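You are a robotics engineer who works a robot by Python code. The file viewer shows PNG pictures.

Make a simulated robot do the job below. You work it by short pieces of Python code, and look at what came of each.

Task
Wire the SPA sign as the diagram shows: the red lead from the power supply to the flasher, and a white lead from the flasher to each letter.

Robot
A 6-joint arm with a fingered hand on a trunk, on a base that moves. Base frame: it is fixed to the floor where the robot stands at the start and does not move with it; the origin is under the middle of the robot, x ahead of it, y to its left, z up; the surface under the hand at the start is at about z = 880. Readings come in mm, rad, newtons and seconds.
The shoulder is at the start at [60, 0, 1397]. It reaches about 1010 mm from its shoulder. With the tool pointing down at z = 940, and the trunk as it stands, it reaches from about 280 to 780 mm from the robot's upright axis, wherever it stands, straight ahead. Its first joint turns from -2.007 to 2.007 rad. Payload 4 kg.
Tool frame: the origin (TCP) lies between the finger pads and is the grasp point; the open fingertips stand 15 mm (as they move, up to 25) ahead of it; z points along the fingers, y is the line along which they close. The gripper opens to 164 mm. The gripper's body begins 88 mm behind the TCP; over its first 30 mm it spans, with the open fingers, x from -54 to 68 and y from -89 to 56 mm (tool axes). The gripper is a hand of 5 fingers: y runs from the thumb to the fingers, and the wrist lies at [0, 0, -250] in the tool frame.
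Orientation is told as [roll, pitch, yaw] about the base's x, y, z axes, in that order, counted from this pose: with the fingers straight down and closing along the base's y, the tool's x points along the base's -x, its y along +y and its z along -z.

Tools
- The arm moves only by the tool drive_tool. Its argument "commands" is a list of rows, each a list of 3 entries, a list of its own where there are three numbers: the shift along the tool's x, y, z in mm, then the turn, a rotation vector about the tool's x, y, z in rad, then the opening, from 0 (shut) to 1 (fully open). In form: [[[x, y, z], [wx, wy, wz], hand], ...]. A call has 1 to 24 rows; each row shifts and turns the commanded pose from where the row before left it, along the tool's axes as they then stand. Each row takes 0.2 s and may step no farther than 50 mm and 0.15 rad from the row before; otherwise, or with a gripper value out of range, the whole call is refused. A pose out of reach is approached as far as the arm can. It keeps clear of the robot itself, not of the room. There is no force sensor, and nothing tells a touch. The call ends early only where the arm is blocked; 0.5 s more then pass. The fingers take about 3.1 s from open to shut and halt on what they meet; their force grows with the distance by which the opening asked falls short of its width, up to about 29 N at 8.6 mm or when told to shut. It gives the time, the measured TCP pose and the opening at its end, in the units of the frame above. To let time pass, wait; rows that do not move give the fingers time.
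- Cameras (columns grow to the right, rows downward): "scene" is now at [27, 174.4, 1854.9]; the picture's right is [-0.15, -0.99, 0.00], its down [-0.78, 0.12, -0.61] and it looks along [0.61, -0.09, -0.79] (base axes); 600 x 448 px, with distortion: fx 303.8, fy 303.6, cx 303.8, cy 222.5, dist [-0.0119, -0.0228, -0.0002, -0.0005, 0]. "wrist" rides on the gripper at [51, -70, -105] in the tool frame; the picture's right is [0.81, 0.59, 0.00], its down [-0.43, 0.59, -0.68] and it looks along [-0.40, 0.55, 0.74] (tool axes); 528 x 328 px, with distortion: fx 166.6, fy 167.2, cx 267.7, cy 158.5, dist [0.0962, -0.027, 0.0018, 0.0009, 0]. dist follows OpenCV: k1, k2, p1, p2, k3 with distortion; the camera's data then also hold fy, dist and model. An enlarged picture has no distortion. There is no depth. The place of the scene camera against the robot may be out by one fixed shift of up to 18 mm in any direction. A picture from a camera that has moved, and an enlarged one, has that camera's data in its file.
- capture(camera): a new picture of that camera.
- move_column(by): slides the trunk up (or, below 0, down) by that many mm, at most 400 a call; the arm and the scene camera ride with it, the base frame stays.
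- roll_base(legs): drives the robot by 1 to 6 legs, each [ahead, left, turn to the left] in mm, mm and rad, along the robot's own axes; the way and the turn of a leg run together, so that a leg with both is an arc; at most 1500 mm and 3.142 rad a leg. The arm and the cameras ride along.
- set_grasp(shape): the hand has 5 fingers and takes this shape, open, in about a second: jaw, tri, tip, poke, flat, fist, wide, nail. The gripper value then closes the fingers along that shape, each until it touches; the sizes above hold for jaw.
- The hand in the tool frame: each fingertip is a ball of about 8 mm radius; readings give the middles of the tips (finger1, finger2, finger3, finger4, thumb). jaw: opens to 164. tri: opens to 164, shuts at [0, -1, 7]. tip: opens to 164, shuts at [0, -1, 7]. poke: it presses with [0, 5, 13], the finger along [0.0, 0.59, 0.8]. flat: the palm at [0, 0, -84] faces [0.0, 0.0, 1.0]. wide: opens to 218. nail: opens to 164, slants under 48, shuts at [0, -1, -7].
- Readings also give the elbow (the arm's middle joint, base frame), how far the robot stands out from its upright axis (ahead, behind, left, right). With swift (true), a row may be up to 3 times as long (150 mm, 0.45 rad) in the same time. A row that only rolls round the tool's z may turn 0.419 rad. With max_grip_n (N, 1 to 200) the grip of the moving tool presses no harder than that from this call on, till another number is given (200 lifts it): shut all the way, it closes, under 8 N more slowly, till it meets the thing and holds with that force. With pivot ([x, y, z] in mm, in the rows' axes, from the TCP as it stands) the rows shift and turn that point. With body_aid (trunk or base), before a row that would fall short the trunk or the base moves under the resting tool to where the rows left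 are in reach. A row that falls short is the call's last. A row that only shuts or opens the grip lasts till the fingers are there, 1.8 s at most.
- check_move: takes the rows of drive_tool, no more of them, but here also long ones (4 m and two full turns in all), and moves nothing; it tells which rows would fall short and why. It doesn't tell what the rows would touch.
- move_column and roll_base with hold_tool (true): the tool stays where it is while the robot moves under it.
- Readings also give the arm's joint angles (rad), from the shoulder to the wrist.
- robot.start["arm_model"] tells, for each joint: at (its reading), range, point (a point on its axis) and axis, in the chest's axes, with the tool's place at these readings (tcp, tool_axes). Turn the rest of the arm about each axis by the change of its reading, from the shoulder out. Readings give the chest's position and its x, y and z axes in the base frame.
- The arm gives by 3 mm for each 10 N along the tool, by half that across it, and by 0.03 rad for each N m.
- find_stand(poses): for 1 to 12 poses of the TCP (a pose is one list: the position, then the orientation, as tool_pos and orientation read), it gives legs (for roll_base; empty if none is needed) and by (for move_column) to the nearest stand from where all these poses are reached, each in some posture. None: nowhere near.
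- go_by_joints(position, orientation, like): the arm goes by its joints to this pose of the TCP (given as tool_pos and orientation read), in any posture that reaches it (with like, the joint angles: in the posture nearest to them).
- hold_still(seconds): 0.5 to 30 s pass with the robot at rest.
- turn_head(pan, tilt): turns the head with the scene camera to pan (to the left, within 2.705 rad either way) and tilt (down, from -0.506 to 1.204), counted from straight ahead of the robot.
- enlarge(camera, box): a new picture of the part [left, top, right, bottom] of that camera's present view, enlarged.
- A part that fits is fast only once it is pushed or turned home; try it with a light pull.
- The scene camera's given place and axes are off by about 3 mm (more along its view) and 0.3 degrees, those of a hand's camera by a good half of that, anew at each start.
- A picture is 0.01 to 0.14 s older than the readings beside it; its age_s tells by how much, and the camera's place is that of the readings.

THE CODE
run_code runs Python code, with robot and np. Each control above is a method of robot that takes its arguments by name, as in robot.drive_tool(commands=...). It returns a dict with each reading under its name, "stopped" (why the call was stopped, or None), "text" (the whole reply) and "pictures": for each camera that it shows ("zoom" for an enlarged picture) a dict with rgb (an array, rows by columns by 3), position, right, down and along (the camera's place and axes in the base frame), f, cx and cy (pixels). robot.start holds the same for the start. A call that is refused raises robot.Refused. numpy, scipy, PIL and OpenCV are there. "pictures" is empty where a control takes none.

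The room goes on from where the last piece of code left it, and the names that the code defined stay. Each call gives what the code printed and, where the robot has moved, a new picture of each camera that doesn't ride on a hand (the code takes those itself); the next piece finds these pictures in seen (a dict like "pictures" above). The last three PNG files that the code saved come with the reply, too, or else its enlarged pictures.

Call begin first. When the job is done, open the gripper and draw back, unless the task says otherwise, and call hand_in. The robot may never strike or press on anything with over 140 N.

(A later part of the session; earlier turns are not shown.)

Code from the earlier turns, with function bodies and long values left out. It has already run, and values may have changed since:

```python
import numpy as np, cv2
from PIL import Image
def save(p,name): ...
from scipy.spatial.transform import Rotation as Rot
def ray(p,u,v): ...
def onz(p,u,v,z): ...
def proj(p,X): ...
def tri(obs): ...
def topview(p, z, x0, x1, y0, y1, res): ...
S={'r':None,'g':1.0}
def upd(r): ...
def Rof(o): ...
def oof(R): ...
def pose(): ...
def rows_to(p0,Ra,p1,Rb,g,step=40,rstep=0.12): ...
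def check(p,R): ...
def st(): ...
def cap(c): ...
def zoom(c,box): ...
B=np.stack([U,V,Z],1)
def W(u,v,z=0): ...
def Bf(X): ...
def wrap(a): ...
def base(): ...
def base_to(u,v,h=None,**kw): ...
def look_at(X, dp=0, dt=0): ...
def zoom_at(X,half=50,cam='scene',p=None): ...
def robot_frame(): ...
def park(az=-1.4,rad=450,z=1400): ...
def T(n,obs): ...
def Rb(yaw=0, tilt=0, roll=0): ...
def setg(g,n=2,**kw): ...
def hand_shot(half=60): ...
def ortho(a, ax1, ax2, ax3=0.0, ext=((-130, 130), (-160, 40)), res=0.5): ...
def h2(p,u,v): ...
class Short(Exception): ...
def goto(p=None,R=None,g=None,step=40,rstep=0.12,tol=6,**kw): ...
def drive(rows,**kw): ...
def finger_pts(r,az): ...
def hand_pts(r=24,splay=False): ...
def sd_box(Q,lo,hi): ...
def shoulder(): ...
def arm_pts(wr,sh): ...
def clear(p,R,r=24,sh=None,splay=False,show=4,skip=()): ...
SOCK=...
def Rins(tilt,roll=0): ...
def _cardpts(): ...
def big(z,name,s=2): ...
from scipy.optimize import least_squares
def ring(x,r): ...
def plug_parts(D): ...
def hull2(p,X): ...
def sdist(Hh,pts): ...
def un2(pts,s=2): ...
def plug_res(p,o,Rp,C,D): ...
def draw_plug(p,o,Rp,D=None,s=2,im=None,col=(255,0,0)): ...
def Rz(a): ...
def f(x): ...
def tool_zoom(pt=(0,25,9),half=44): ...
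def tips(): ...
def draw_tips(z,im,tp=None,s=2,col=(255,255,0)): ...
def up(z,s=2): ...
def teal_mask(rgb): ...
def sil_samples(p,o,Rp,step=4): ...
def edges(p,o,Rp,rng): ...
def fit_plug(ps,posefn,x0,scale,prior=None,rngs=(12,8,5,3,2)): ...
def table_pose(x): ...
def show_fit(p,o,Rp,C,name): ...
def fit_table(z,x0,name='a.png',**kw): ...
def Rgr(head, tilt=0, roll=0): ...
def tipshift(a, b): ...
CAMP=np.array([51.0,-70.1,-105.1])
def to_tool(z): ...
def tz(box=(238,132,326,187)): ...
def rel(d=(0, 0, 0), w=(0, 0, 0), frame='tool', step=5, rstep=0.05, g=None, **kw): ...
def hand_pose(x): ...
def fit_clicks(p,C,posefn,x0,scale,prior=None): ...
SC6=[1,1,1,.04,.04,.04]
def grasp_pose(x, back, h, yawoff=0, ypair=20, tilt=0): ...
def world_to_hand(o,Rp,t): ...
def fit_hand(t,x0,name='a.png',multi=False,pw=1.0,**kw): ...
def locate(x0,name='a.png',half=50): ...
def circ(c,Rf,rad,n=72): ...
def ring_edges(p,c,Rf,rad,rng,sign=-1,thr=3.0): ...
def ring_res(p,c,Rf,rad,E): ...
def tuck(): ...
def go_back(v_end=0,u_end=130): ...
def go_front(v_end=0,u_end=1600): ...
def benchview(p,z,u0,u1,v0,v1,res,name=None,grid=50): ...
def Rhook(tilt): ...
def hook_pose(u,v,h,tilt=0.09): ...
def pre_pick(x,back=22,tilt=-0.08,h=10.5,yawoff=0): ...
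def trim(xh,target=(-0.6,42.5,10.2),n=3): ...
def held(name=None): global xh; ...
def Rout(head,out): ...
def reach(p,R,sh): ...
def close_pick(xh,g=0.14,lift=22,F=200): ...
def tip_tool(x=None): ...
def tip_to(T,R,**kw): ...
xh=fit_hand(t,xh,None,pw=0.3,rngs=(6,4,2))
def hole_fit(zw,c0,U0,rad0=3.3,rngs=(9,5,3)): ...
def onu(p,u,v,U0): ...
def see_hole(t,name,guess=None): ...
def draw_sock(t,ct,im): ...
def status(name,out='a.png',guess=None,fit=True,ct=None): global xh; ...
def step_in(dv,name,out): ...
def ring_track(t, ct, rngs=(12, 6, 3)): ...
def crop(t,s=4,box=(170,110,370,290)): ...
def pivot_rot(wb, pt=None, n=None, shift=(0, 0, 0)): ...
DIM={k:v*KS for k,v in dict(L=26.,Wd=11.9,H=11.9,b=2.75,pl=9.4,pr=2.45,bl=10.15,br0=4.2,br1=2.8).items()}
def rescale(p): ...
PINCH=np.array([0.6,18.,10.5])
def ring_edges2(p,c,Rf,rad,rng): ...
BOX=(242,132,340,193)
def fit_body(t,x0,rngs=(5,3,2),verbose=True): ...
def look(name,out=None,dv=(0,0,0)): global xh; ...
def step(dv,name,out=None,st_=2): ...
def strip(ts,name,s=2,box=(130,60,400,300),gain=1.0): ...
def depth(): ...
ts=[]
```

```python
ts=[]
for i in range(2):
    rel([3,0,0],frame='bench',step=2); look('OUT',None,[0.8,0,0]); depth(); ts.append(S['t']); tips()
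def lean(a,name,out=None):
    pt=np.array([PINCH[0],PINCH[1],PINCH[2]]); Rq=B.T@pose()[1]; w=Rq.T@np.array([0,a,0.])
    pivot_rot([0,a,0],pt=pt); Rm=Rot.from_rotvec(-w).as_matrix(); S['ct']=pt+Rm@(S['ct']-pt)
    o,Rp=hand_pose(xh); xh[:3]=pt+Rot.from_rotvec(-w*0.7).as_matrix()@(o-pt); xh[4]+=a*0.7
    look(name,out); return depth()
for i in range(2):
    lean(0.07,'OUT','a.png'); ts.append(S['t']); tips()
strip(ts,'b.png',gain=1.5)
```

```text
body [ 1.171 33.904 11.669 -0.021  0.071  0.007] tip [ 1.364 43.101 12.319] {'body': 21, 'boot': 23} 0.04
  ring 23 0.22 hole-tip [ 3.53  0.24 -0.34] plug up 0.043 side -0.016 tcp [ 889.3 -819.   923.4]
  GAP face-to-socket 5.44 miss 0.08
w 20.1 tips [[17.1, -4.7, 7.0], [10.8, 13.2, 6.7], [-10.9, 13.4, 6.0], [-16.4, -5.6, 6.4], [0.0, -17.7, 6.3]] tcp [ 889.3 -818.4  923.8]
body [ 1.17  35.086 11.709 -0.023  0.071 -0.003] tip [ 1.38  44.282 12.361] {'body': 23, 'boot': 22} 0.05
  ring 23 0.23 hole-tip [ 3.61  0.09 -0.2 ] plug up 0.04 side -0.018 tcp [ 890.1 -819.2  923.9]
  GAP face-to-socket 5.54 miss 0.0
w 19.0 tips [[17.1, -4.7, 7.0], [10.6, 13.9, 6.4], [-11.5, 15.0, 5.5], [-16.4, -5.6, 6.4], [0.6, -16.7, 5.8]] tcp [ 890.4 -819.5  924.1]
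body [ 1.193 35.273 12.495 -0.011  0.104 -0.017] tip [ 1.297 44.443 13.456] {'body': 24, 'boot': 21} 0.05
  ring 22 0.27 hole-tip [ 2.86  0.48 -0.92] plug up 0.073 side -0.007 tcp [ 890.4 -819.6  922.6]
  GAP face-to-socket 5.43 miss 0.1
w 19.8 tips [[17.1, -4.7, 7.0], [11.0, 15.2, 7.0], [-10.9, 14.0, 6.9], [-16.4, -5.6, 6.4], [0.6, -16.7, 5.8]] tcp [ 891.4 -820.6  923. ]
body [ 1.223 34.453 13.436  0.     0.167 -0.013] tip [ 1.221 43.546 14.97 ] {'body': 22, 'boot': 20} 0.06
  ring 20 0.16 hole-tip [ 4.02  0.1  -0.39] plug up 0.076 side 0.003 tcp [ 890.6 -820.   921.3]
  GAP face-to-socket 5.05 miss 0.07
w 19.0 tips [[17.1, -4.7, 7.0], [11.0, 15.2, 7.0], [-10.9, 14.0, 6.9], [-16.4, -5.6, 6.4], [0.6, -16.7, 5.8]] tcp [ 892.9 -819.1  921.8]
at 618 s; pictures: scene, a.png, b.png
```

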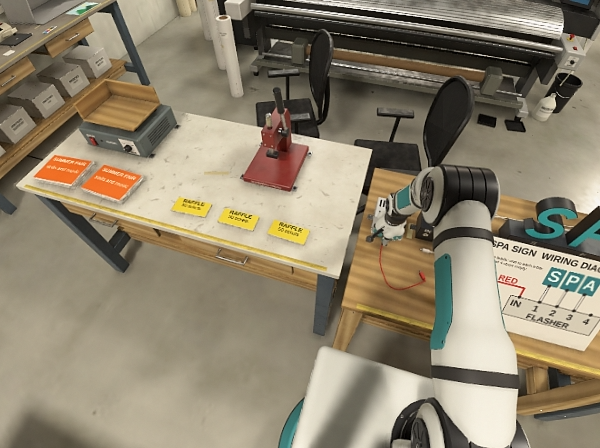

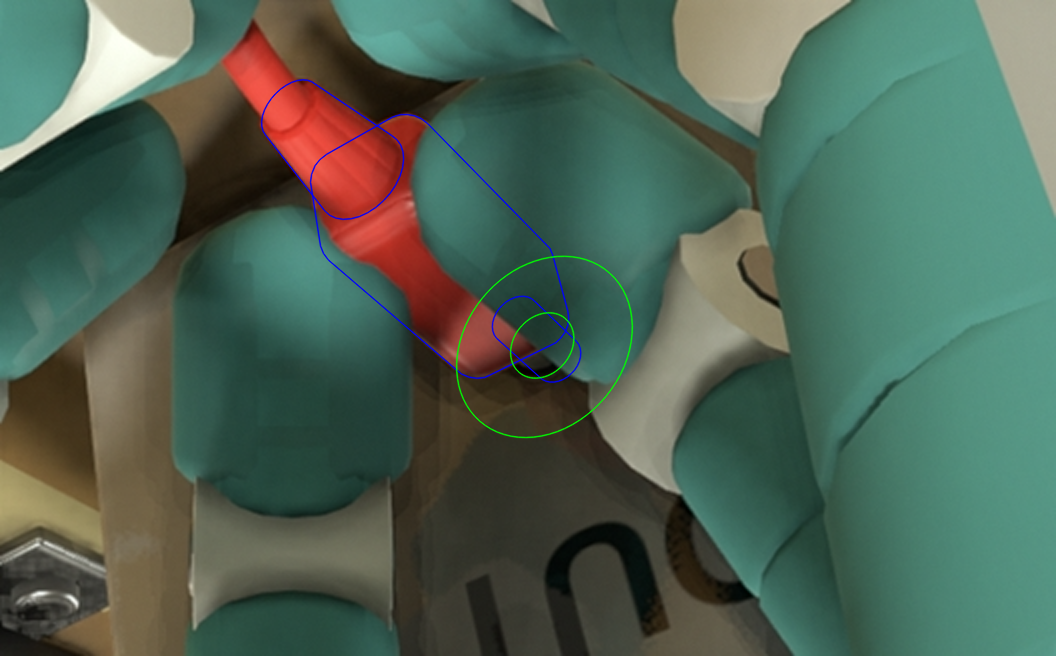

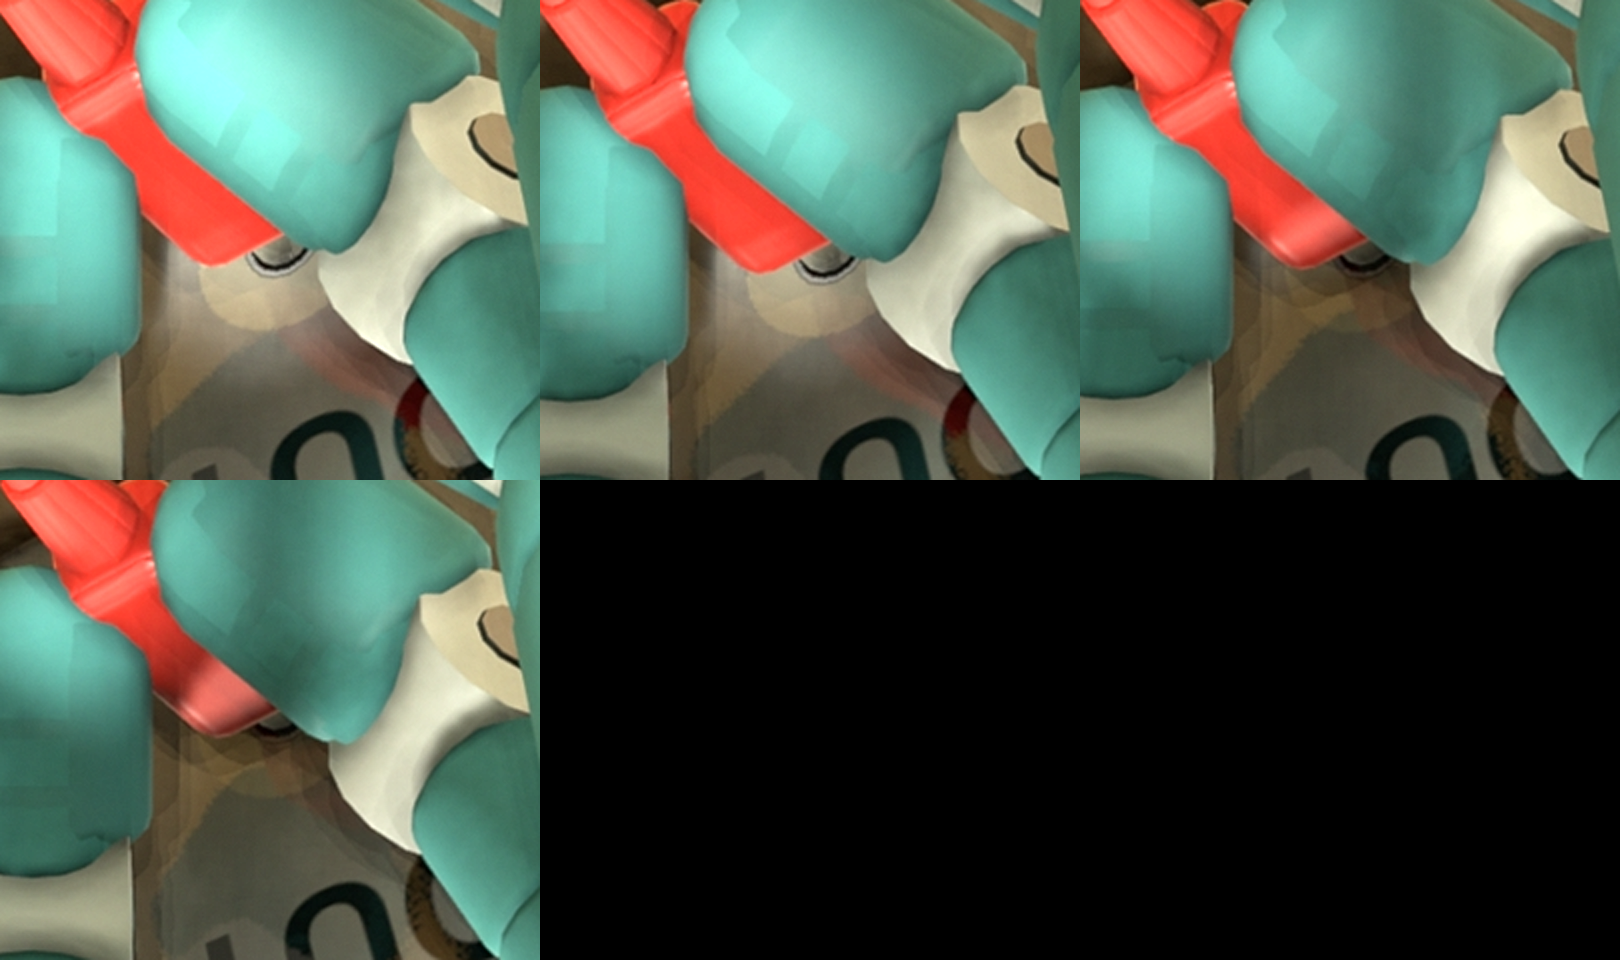

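```python
ts=[]
step([0,0,1.6],'OUT'); depth(); ts.append(S['t'])
for i in range(3):
    rel([-2,0,0],frame='bench',step=2); look('OUT','a.png',[-1.2,0,0]); g=depth(); ts.append(S['t']); tips()
strip(ts,'b.png',gain=1.8)
```

```text
body [ 1.397 34.269 14.151 -0.009  0.194 -0.013] tip [ 1.48  43.318 15.926] {'body': 24, 'boot': 18} 0.08
  ring 19 0.27 hole-tip [ 3.15  0.35 -0.9 ] plug up 0.047 side -0.006 tcp [ 891.9 -817.8  921.5]
  GAP face-to-socket 5.06 miss 0.05
body [ 1.063 34.134 14.741 -0.01   0.198  0.02 ] tip [ 1.157 43.175 16.555] {'body': 22, 'boot': 20} 0.07
  ring 21 0.25 hole-tip [ 5.73 -0.27  0.43] plug up 0.042 side -0.007 tcp [ 889.4 -819.8  922.4]
  GAP face-to-socket 4.39 miss 0.04
w 18.6 tips [[17.1, -4.7, 7.0], [11.0, 15.2, 7.0], [-11.5, 14.9, 7.4], [-16.4, -5.6, 6.4], [-0.1, -18.8, 6.8]] tcp [ 891.7 -820.2  922.7]
body [ 1.317 32.862 13.745 -0.015  0.2    0.   ] tip [ 1.455 41.899 15.575] {'body': 23, 'boot': 19} 0.07
  ring 18 0.13 hole-tip [ 3.52  0.66 -0.83] plug up 0.04 side -0.011 tcp [ 889.4 -818.9  922.3]
  GAP face-to-socket 4.6 miss 0.21
w 18.9 tips [[17.1, -4.7, 7.0], [11.2, 14.0, 5.6], [-10.7, 14.4, 5.4], [-16.4, -5.6, 6.4], [-0.4, -18.7, 6.5]] tcp [ 889.6 -820.1  921.5]
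body [ 1.276 32.243 13.869 -0.005  0.212  0.003] tip [ 1.32  41.259 15.808] {'body': 23, 'boot': 19} 0.08
  ring 20 0.32 hole-tip [ 5.83 -0.16  0.29] plug up 0.029 side -0.001 tcp [ 887.3 -818.5  922.1]
  GAP face-to-socket 3.98 miss 0.07
w 20.0 tips [[17.1, -4.7, 7.0], [11.5, 13.3, 5.7], [-9.8, 12.6, 5.6], [-16.4, -5.6, 6.4], [-0.4, -18.7, 6.5]] tcp [ 887.2 -819.6  922.4]
at 621 s; pictures: scene, a.png, b.png
```

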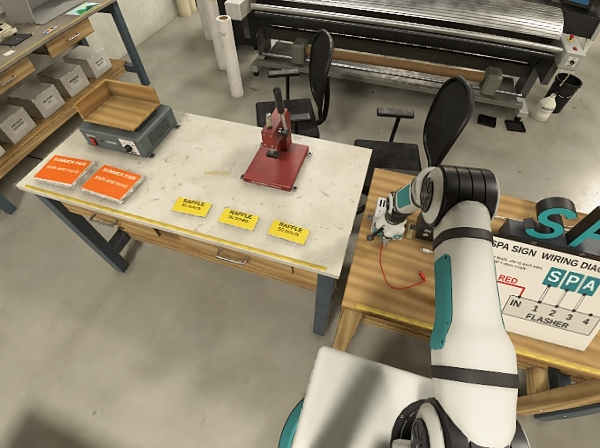

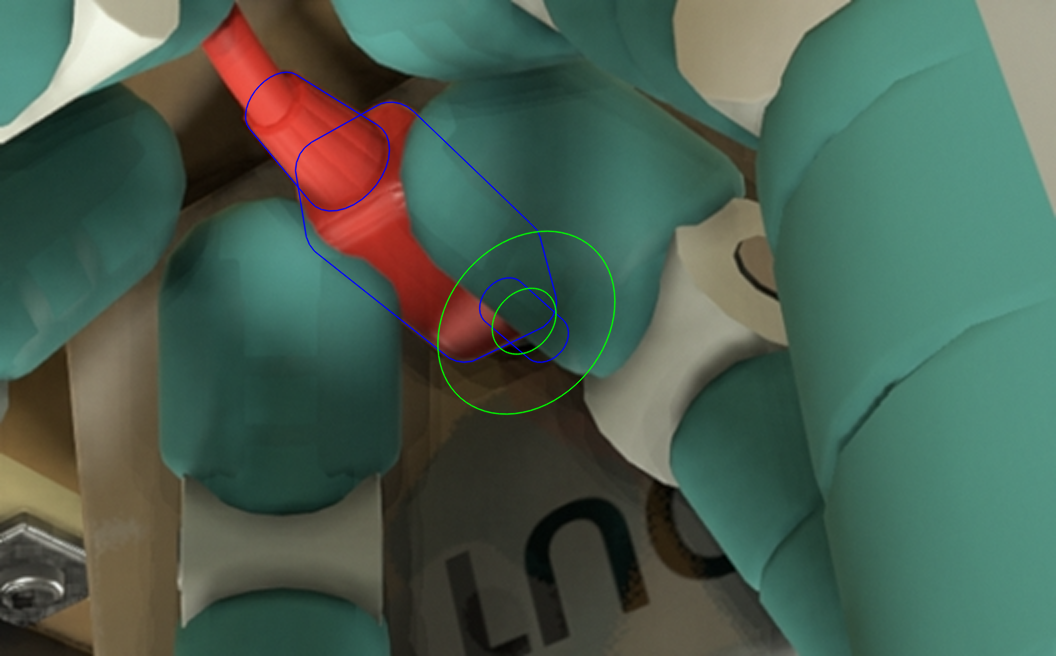

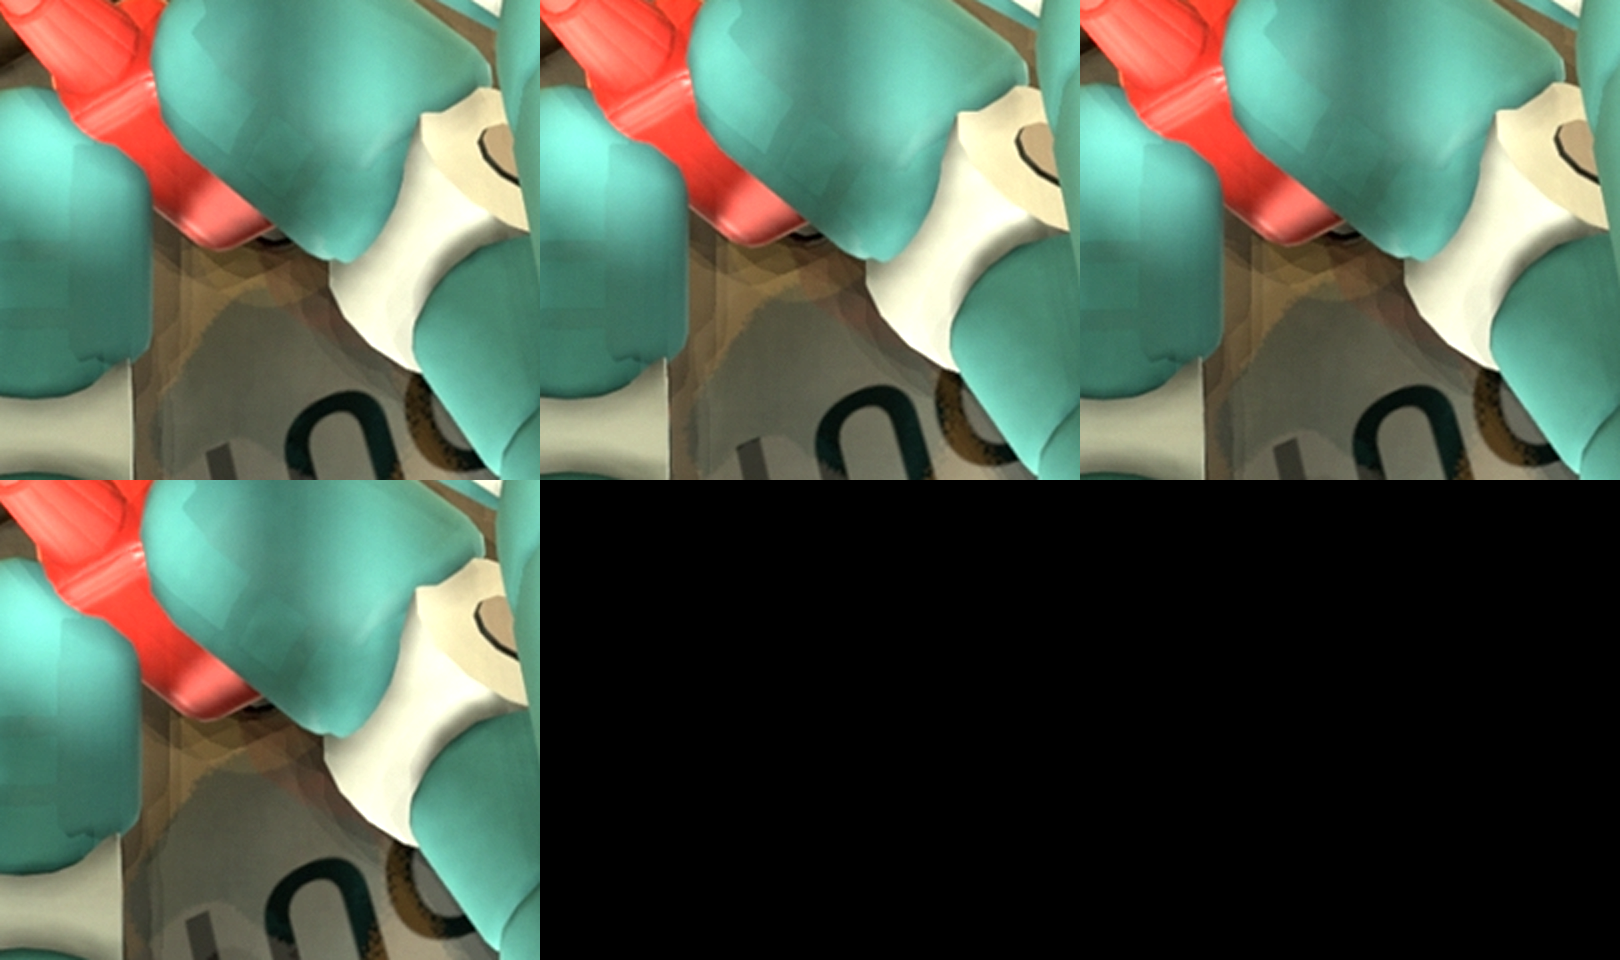

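```python
def brow(d,g): 
    Rq=B.T@pose()[1]; S['g']=g; return [(Rq.T@np.array(d,float)).tolist(),[0,0,0],float(g)]
def release():
    drive([brow([2.5,0,0],S['g']),brow([0,0,0],0.165),brow([3,0,0],0.215),brow([3,0,0],0.25)])
def plug_world(name,out='a.png',x0=None,box=None):
    # fit a plug that sits in a socket: gap, up angle, side angle, roll, and the socket's place in the tool frame from the ring
    t=tz(box or BOX); return t
release(); tips()
t=tz(BOX); big(t,'a.png')
rel([8,0,6],frame='bench',step=4); t2=tz(BOX); big(t2,'b.png')
```

```text
w 46.7 tips [[27.1, -8.8, 6.4], [12.0, 26.6, 4.6], [-10.1, 25.5, 4.9], [-26.6, -8.5, 7.4], [-0.1, -32.3, 6.6]] tcp [ 896.5 -820.2  922. ]
at 624 s; pictures: scene, a.png, b.png
```

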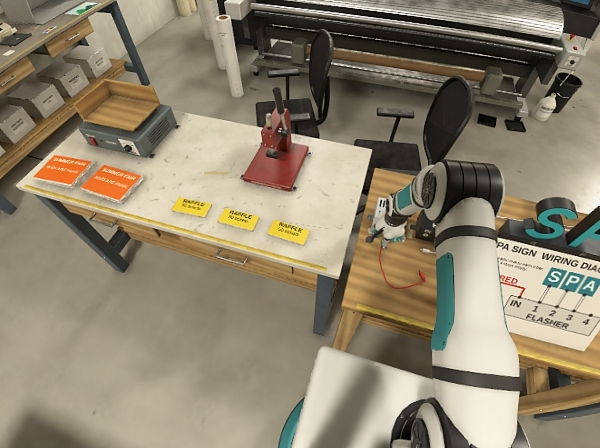

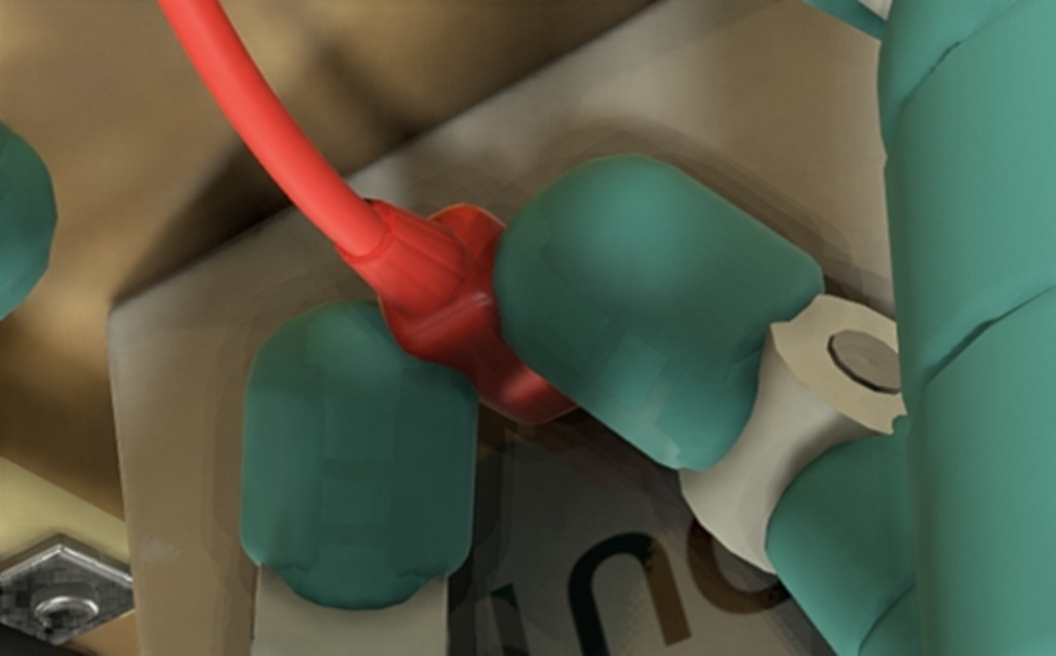

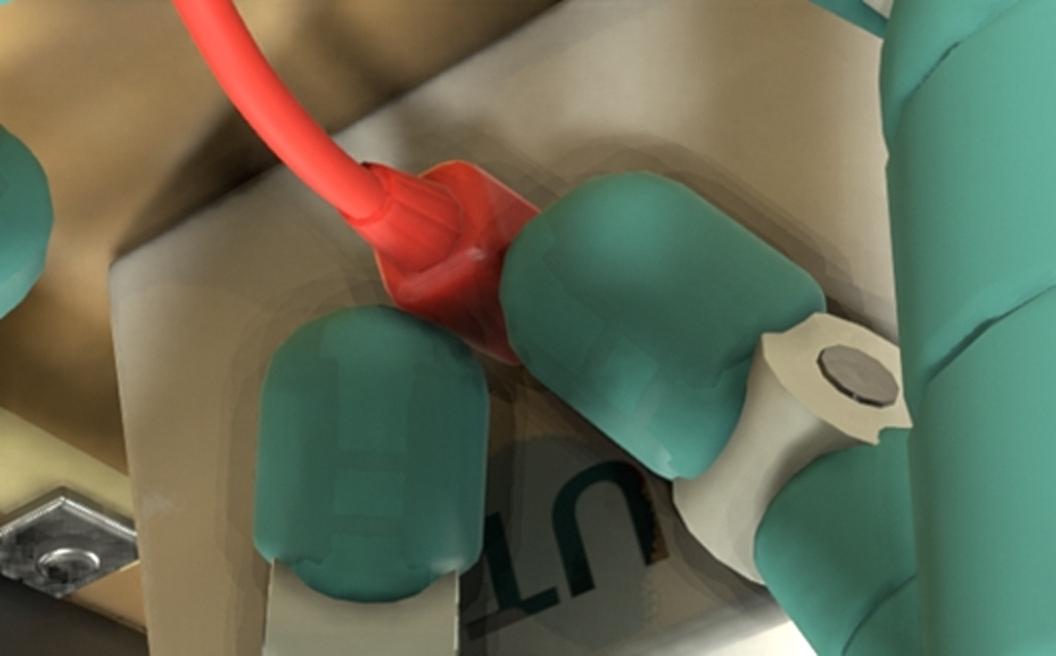

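```python
tips()
rel([10,0,14],frame='bench',step=4); tips()
rel([25,0,10],frame='bench',step=8); tips()
w=cap('wrist'); z=zoom_at(W(862,-820,914),44,'wrist',w); big(z,'a.png'); zO=z
save(w,'b.png')
big(zoom_at(W(870,-820,930),50),'c.png')
```

```text
w 39.6 tips [[27.1, -8.8, 6.4], [11.0, 28.5, 6.5], [-11.1, 28.6, 7.5], [-26.6, -8.5, 7.4], [-0.1, -28.2, 6.7]] tcp [ 899.3 -820.8  930.4]
w 39.9 tips [[27.1, -8.8, 6.4], [16.8, 23.1, 6.4], [-15.9, 22.6, 6.4], [-26.6, -8.5, 7.4], [-0.1, -28.2, 6.7]] tcp [ 910.3 -819.1  944.5]
w 39.9 tips [[27.1, -8.8, 6.4], [16.8, 23.1, 6.4], [-15.9, 22.6, 6.4], [-26.6, -8.5, 7.4], [-0.1, -28.2, 6.7]] tcp [ 933.6 -819.2  954.8]
at 626 s; pictures: scene, a.png, b.png, c.png
```

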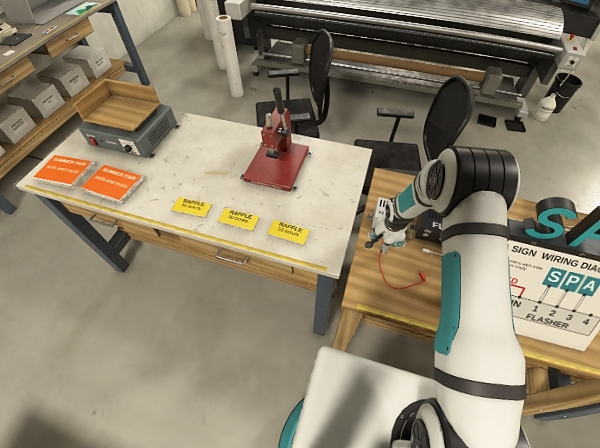

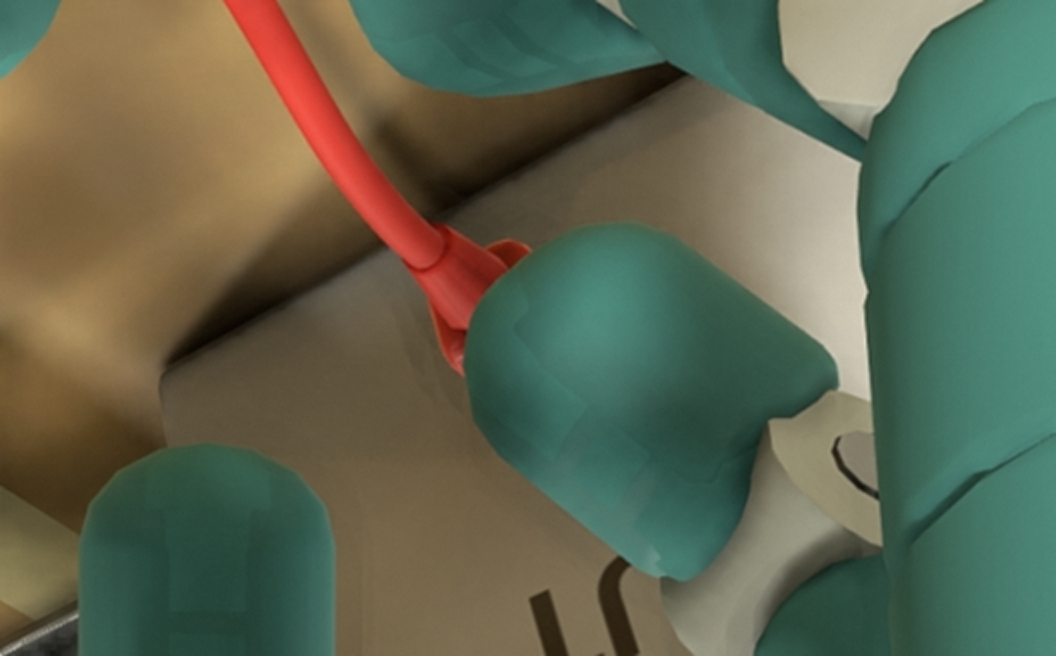

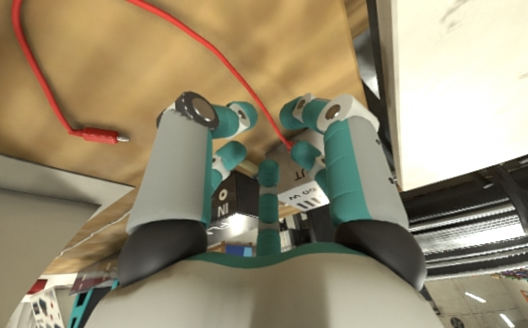

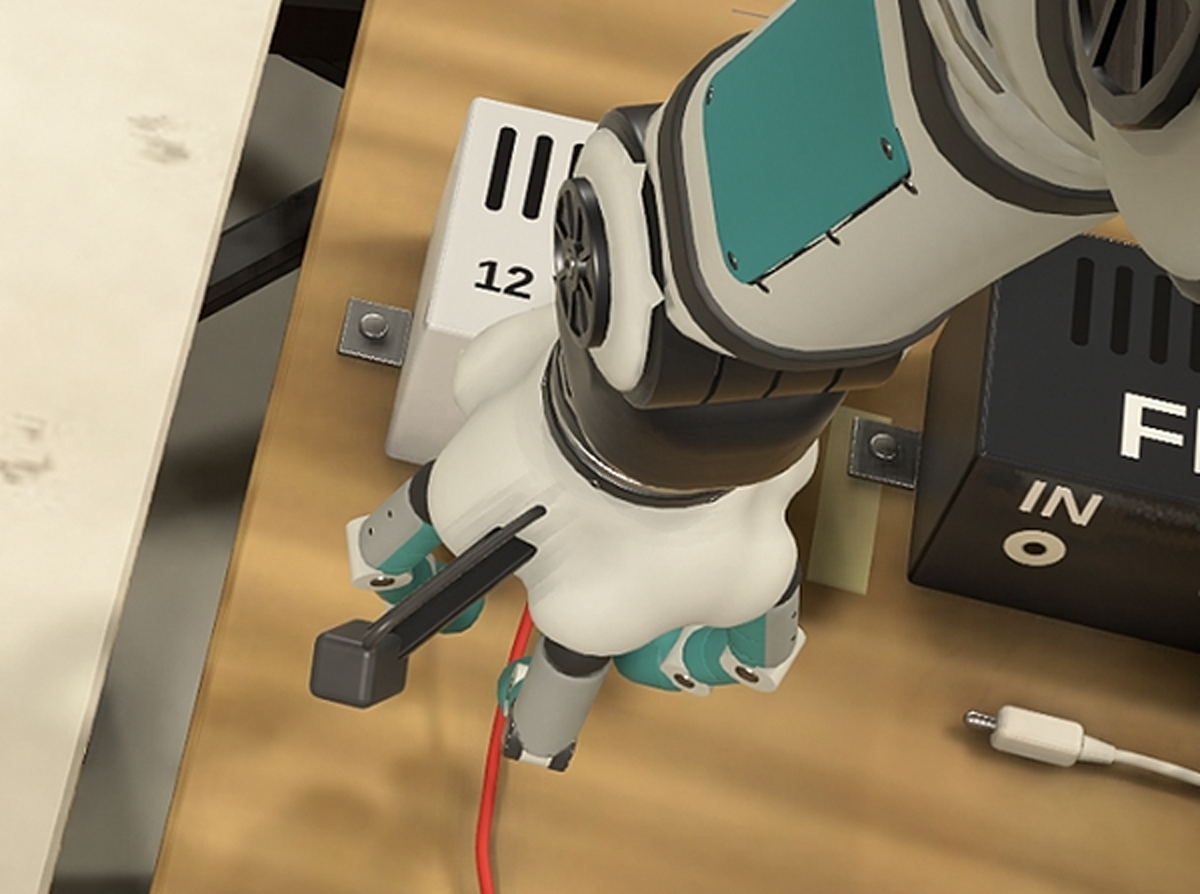

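```python
def sock_pose(name):
    def f(x):
        # x: gap, up, side, roll, dv, dz
        Rp=B@Rz(np.pi+x[2])@Rot.from_euler('y',-x[1]).as_matrix()@Rot.from_euler('x',x[3]).as_matrix()
        c=W(*(np.array(SOCK[name])+[0,x[4],x[5]])); return c-x[0]*Rp[:,0],Rp
    return f
rel([0,0,45],frame='bench',step=15); setg(0.6)
goto(W(868,-840,990),Rgr(np.radians(126)),step=15,rstep=0.1)
w=cap('wrist'); z=zoom_at(W(862,-820,914),44,'wrist',w); big(z,'a.png'); zO=z; save(w,'b.png'); print(Bf(z['position']))
```

```text
[ 866.552 -925.519 1095.4  ]
at 631 s; pictures: scene, a.png, b.png
```

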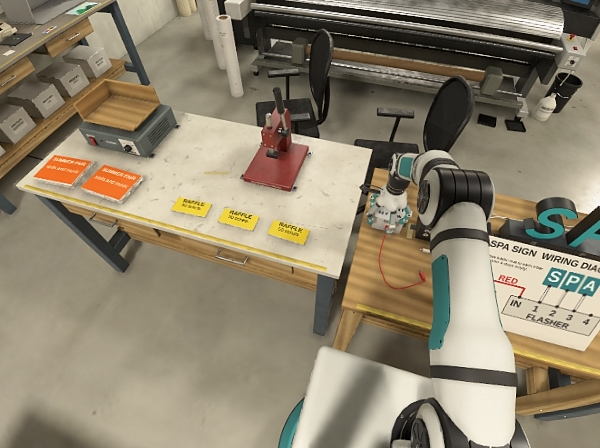

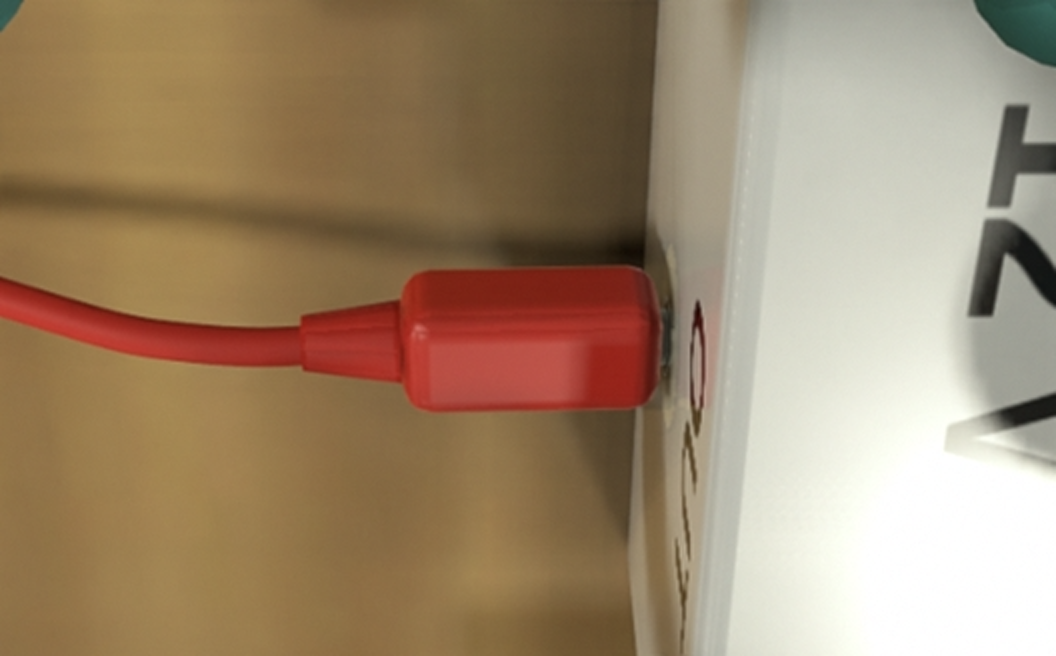

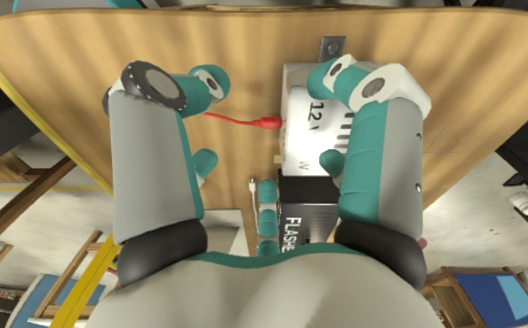

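```python
def side_fit(z,name,ringpx=None,out='a.png',g0=1.0):
    fn=sock_pose(name)
    x,Cs,q=fit_plug(z,fn,[g0,0,0,0,0,0],[1,.04,.04,.04,1,1],prior=lambda x:np.array([x[5]/0.3,x[1]/0.1,x[3]/0.3]),rngs=(12,8,5,3,2))
    o,Rp=fn(x); im=draw_plug(z,o,Rp,col=(0,0,255))
    c=W(*(np.array(SOCK[name])+[0,x[4],x[5]]))
    for rad in (4.0,9.1):
        P=(proj(z,circ(c,B,rad))+0.5)*2-0.5; cv2.polylines(im,[np.round(P*16).astype(np.int32)],True,(0,255,0),1,cv2.LINE_AA,4)
    if out: Image.fromarray(im).save(out)
    print('side fit',x,q,'front face',Bf(o))
    if ringpx is not None:
        r=Bf(onz(*h2(z,*ringpx),SOCK[name][2])); print('ring at',r,'gap',Bf(o)[0]-r[0])
    return x
side_fit(zO,'OUT',(666,335))
print(Bf(onz(*h2(zO,644,240),880)),Bf(onz(*h2(zO,631,500),880)), onu(*h2(zO,735,250),846.5))
Image.fromarray(crop(zO,6,(270,110,390,230))).save('b.png')
```

```text
side fit [ 2.101 -0.014  0.009 -0.013 -0.811  2.949] (107, 0.0255963964985189) front face [ 849.1   -820.492  917.278]
ring at [ 847.814 -818.861  914.3  ] gap 1.2863012638032387
[ 847.559 -811.301  880.   ] [ 847.429 -774.436  880.   ] [ 846.5   -847.665  950.292]
at 631 s; pictures: a.png, b.png
```

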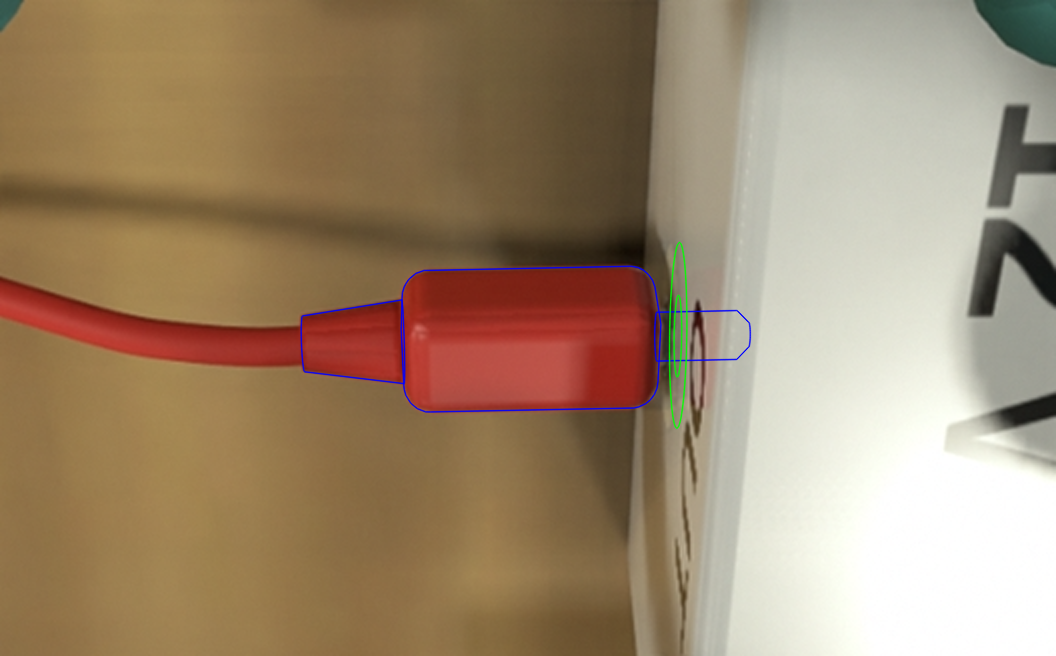

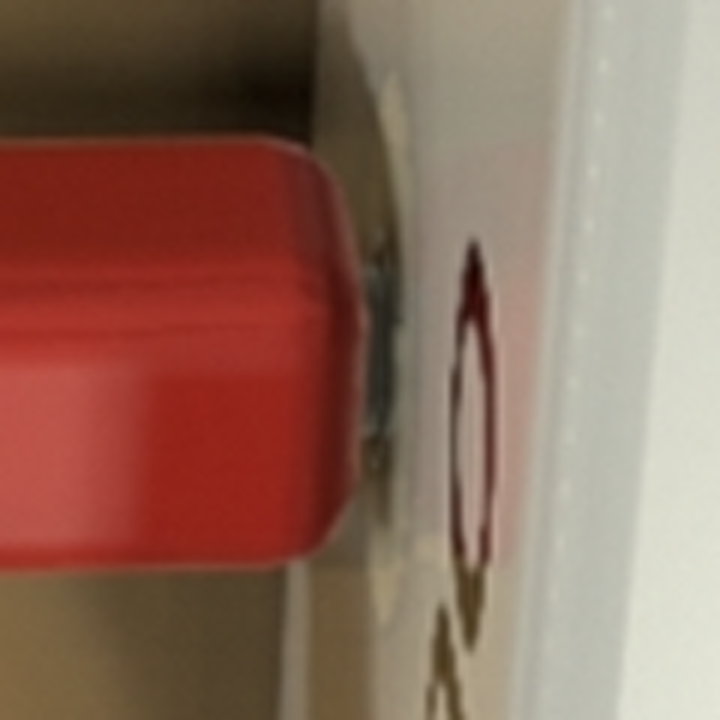

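```python
SOCK['OUT']=(847.6,-819.7,915)
def front_at(name,gap,yf,R,zf=10.0,dz=0):
    # TCP that puts the plug's front face (gap before the socket) at tool y=yf, with the axis at tool z=zf near the tips
    a=np.array([1.,0,0]); Rq=B.T@R; ff=np.array(SOCK[name])+[gap,0,0]
    ax=Rq.T@(-a); zfront=zf+(yf-16)*ax[2]/ax[1]
    return B@(ff+[0,0,dz])-R@np.array([0.4,yf,zfront])
def plug_in_tool(name,gap,t):
    p,R=t['tool']; fn=sock_pose(name); return world_to_hand(*fn([gap,0,0,0,0,0]),t)
R=Rins(0.1)
goto(W(900,-825,1000),R,step=15,rstep=0.1); setg(0.22,max_grip_n=8)
goto(front_at('OUT',1.2,50,R,dz=25),R,step=10); goto(front_at('OUT',1.2,50,R),R,step=6)
t=tz(BOX); x0=plug_in_tool('OUT',1.2,t); xh=fit_hand(t,x0,'a.png',pw=0.05); print(x0)
setg(0.11,1); tips(); t=tz(BOX); xh=fit_hand(t,xh,'b.png',pw=0.05,rngs=(5,3,2))
```

```text
in hand [ 0.411 47.49  10.859 -0.     0.127  0.035] tip [ 0.411 56.638 12.024] 64 (66, 0.02490667363772114)
[-1.73  49.191 11.96  -0.002  0.102  0.   ]
w 19.1 tips [[10.9, -4.0, 4.8], [7.7, 10.4, 4.9], [-8.9, 11.8, 4.0], [-11.6, -3.8, 3.8], [0.2, -15.1, 4.9]] tcp [ 900.7 -821.4  922.9]
in hand [ 3.374 41.188  4.566  0.003  0.055  0.129] tip [ 3.349 50.395  5.077] 33 (36, 0.07098783475359445)
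at 640 s; pictures: scene, a.png, b.png
```

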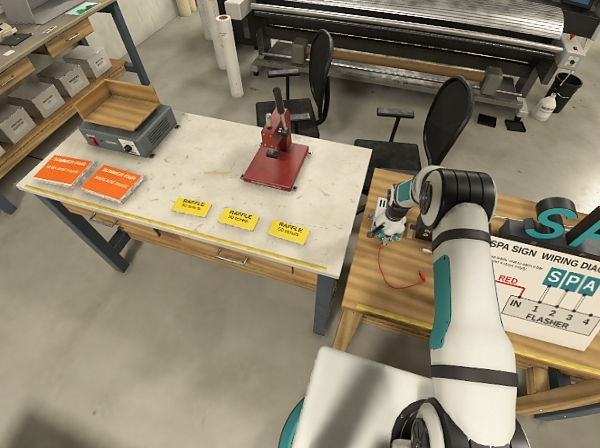

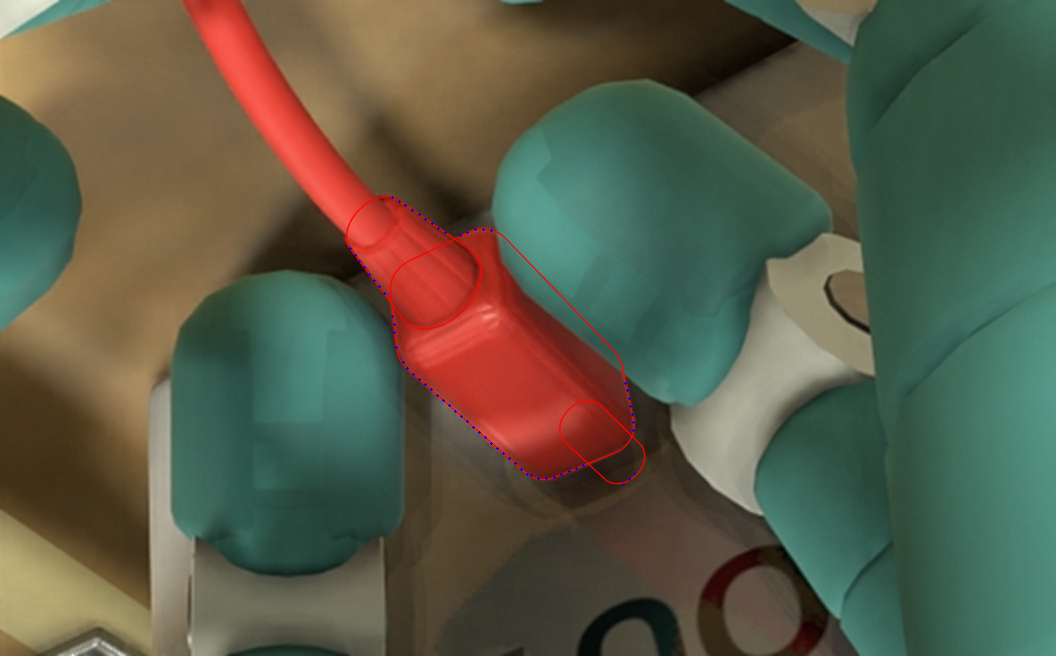

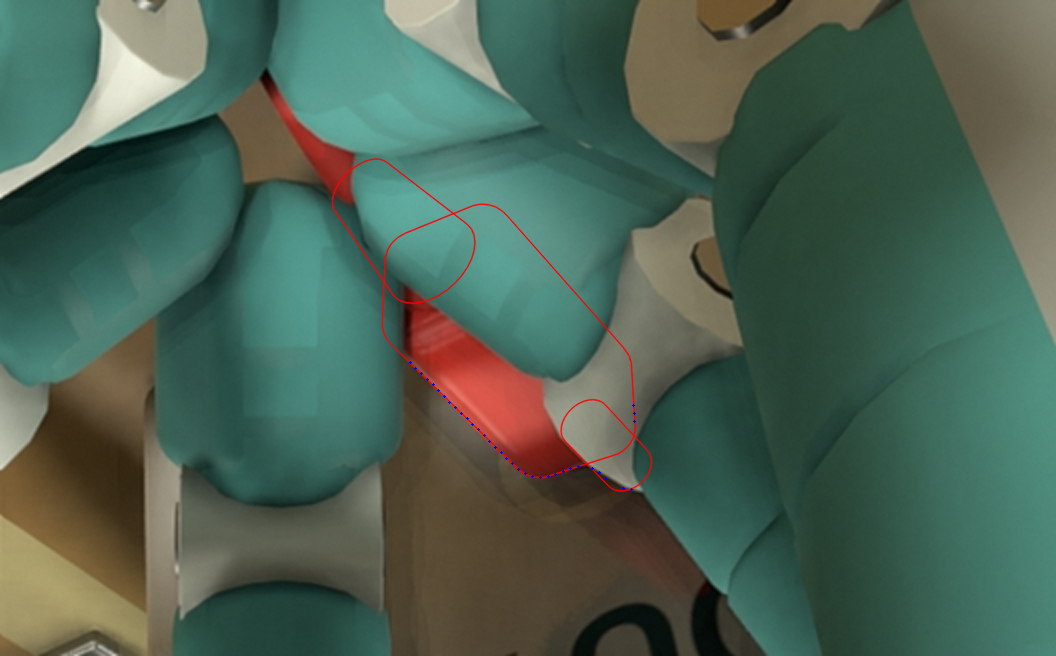

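```python
ts=[t]
for i in range(5):
    rel([-2.2,0,0],frame='bench',step=2.2); t=tz(BOX); ts.append(t); tips()
strip(ts,'a.png',box=(130,60,400,300),gain=1.6)
```

```text
w 19.1 tips [[10.9, -4.0, 4.8], [7.7, 10.4, 4.9], [-9.4, 9.4, 4.0], [-11.6, -3.8, 3.8], [0.2, -15.1, 4.9]] tcp [ 898.8 -821.1  922.4]
w 18.9 tips [[12.8, -4.0, 4.9], [8.9, 10.8, 4.2], [-9.3, 11.4, 4.8], [-13.9, -5.0, 5.0], [-0.3, -15.8, 6.1]] tcp [ 896.5 -819.4  922.5]
w 17.1 tips [[16.0, -4.6, 6.3], [11.2, 14.0, 6.9], [-11.5, 14.3, 7.0], [-15.6, -5.1, 6.8], [0.2, -16.6, 7.2]] tcp [ 895.5 -820.5  922.6]
w 18.8 tips [[16.0, -4.6, 6.3], [10.6, 12.7, 6.2], [-10.9, 12.3, 6.5], [-15.6, -5.1, 6.8], [-0.5, -17.4, 6.1]] tcp [ 893.4 -821.7  921.9]
w 17.9 tips [[16.0, -4.6, 6.3], [10.6, 12.7, 6.2], [-10.1, 12.5, 5.9], [-15.6, -5.1, 6.8], [0.1, -17.4, 6.7]] tcp [ 892.5 -821.4  921.5]
at 644 s; pictures: scene, a.png
```

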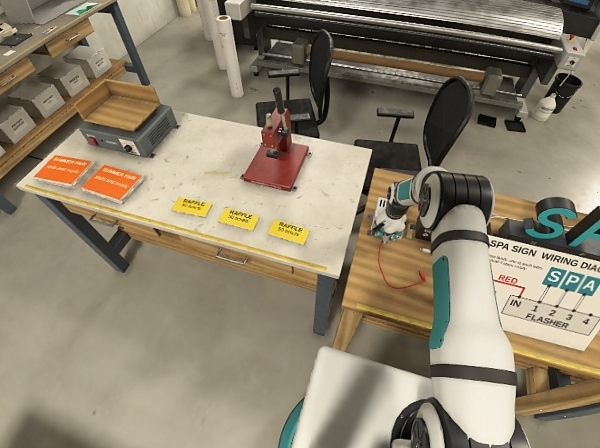

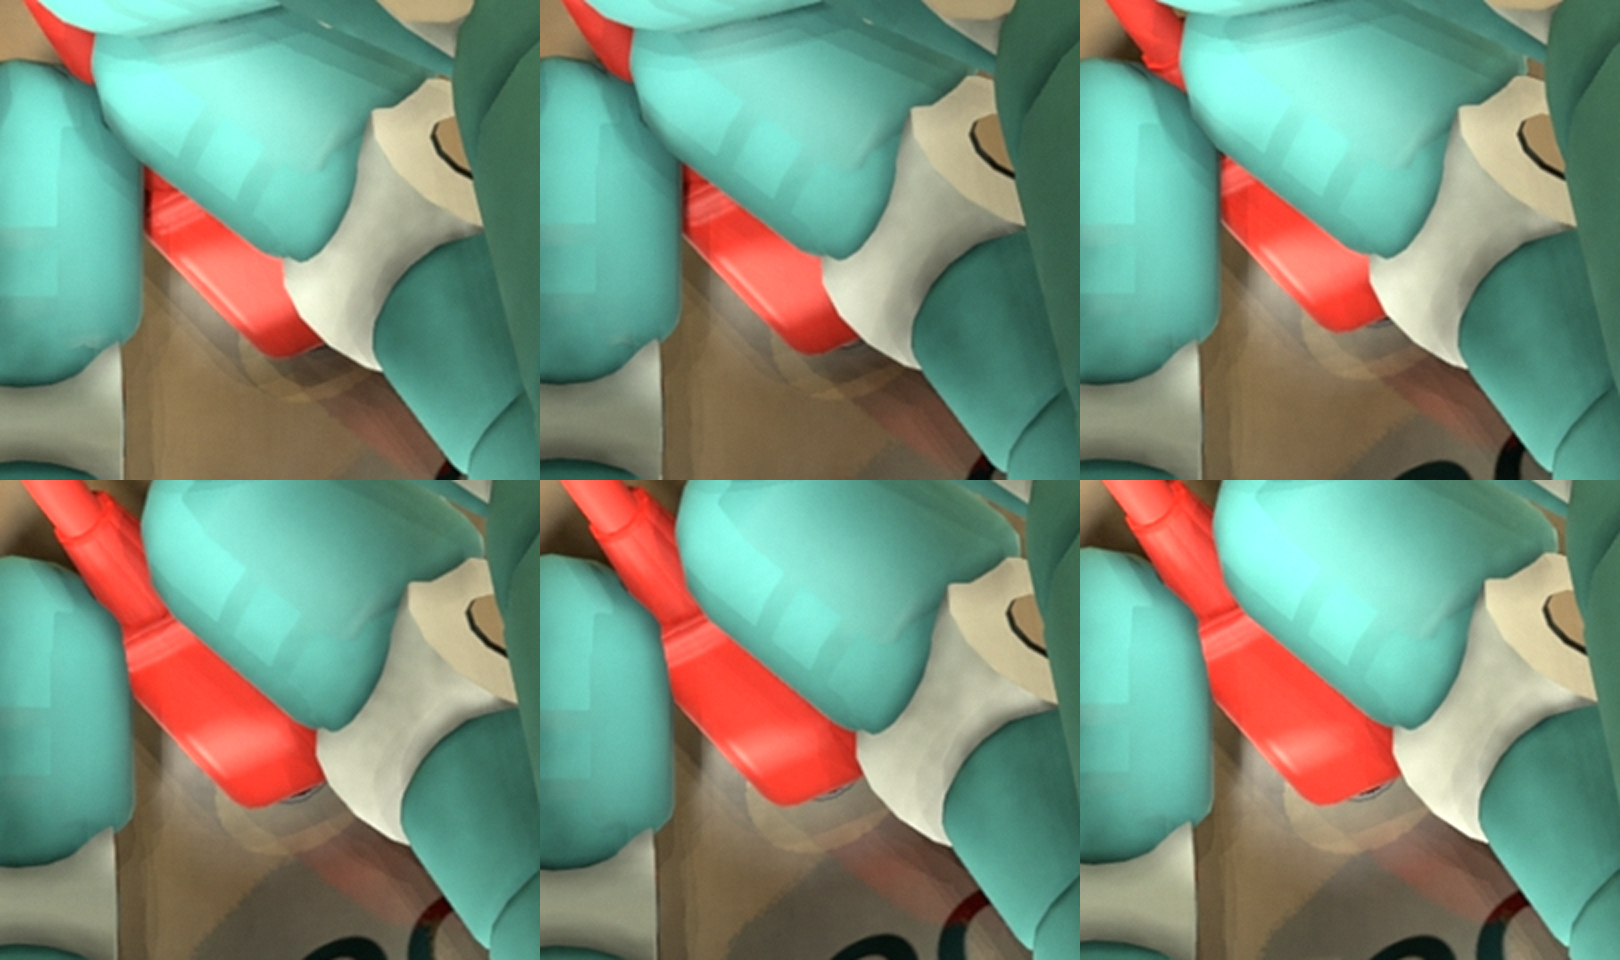

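```python
def analyse(t,x0,ct0,out=None):
    global xh
    xh=fit_body(t,x0,rngs=(8,5,3,2)); ct,n,e=ring_track(t,ct0); S['t']=t; S['ct']=ct; Rq=B.T@t['tool'][1]; a=Rq@hand_pose(xh)[1][:,0]
    print('  ring',n,round(e,2),'up',round(float(a[2]),3),'side',round(float(a[1]),3),'hole world',Bf(t['tool'][0]+t['tool'][1]@ct)); g=depth()
    if out: Image.fromarray(draw_sock(t,S['ct'],draw_plug(t,*hand_pose(xh),col=(0,0,255)))).save(out)
    return g
def ct_of(t,name): p,R=t['tool']; return R.T@(W(*SOCK[name])-p)
PINCH=np.array([0.6,18.,8.])
analyse(ts[-1],[0.5,41,9,0,0.05,0],ct_of(ts[-1],'OUT'),'a.png')
analyse(ts[3],[0.5,42,9,0,0.05,0],ct_of(ts[3],'OUT'),'b.png')
```

```text
body [ 0.288 40.369  9.469  0.054  0.064  0.03 ] tip [-0.205 49.558 10.061] {'body': 25, 'boot': 11} 0.04
  ring 27 0.19 up 0.031 side 0.056 hole world [ 846.192 -819.76   915.   ]
  GAP face-to-socket 1.77 miss 0.61
body [ 0.594 41.493  9.925  0.041  0.078  0.003] tip [ 0.222 50.679 10.643] {'body': 26, 'boot': 11} 0.02
  ring 26 0.18 up 0.021 side 0.043 hole world [ 847.254 -819.168  915.   ]
  GAP face-to-socket 2.03 miss 0.48
at 644 s; pictures: a.png, b.png
```

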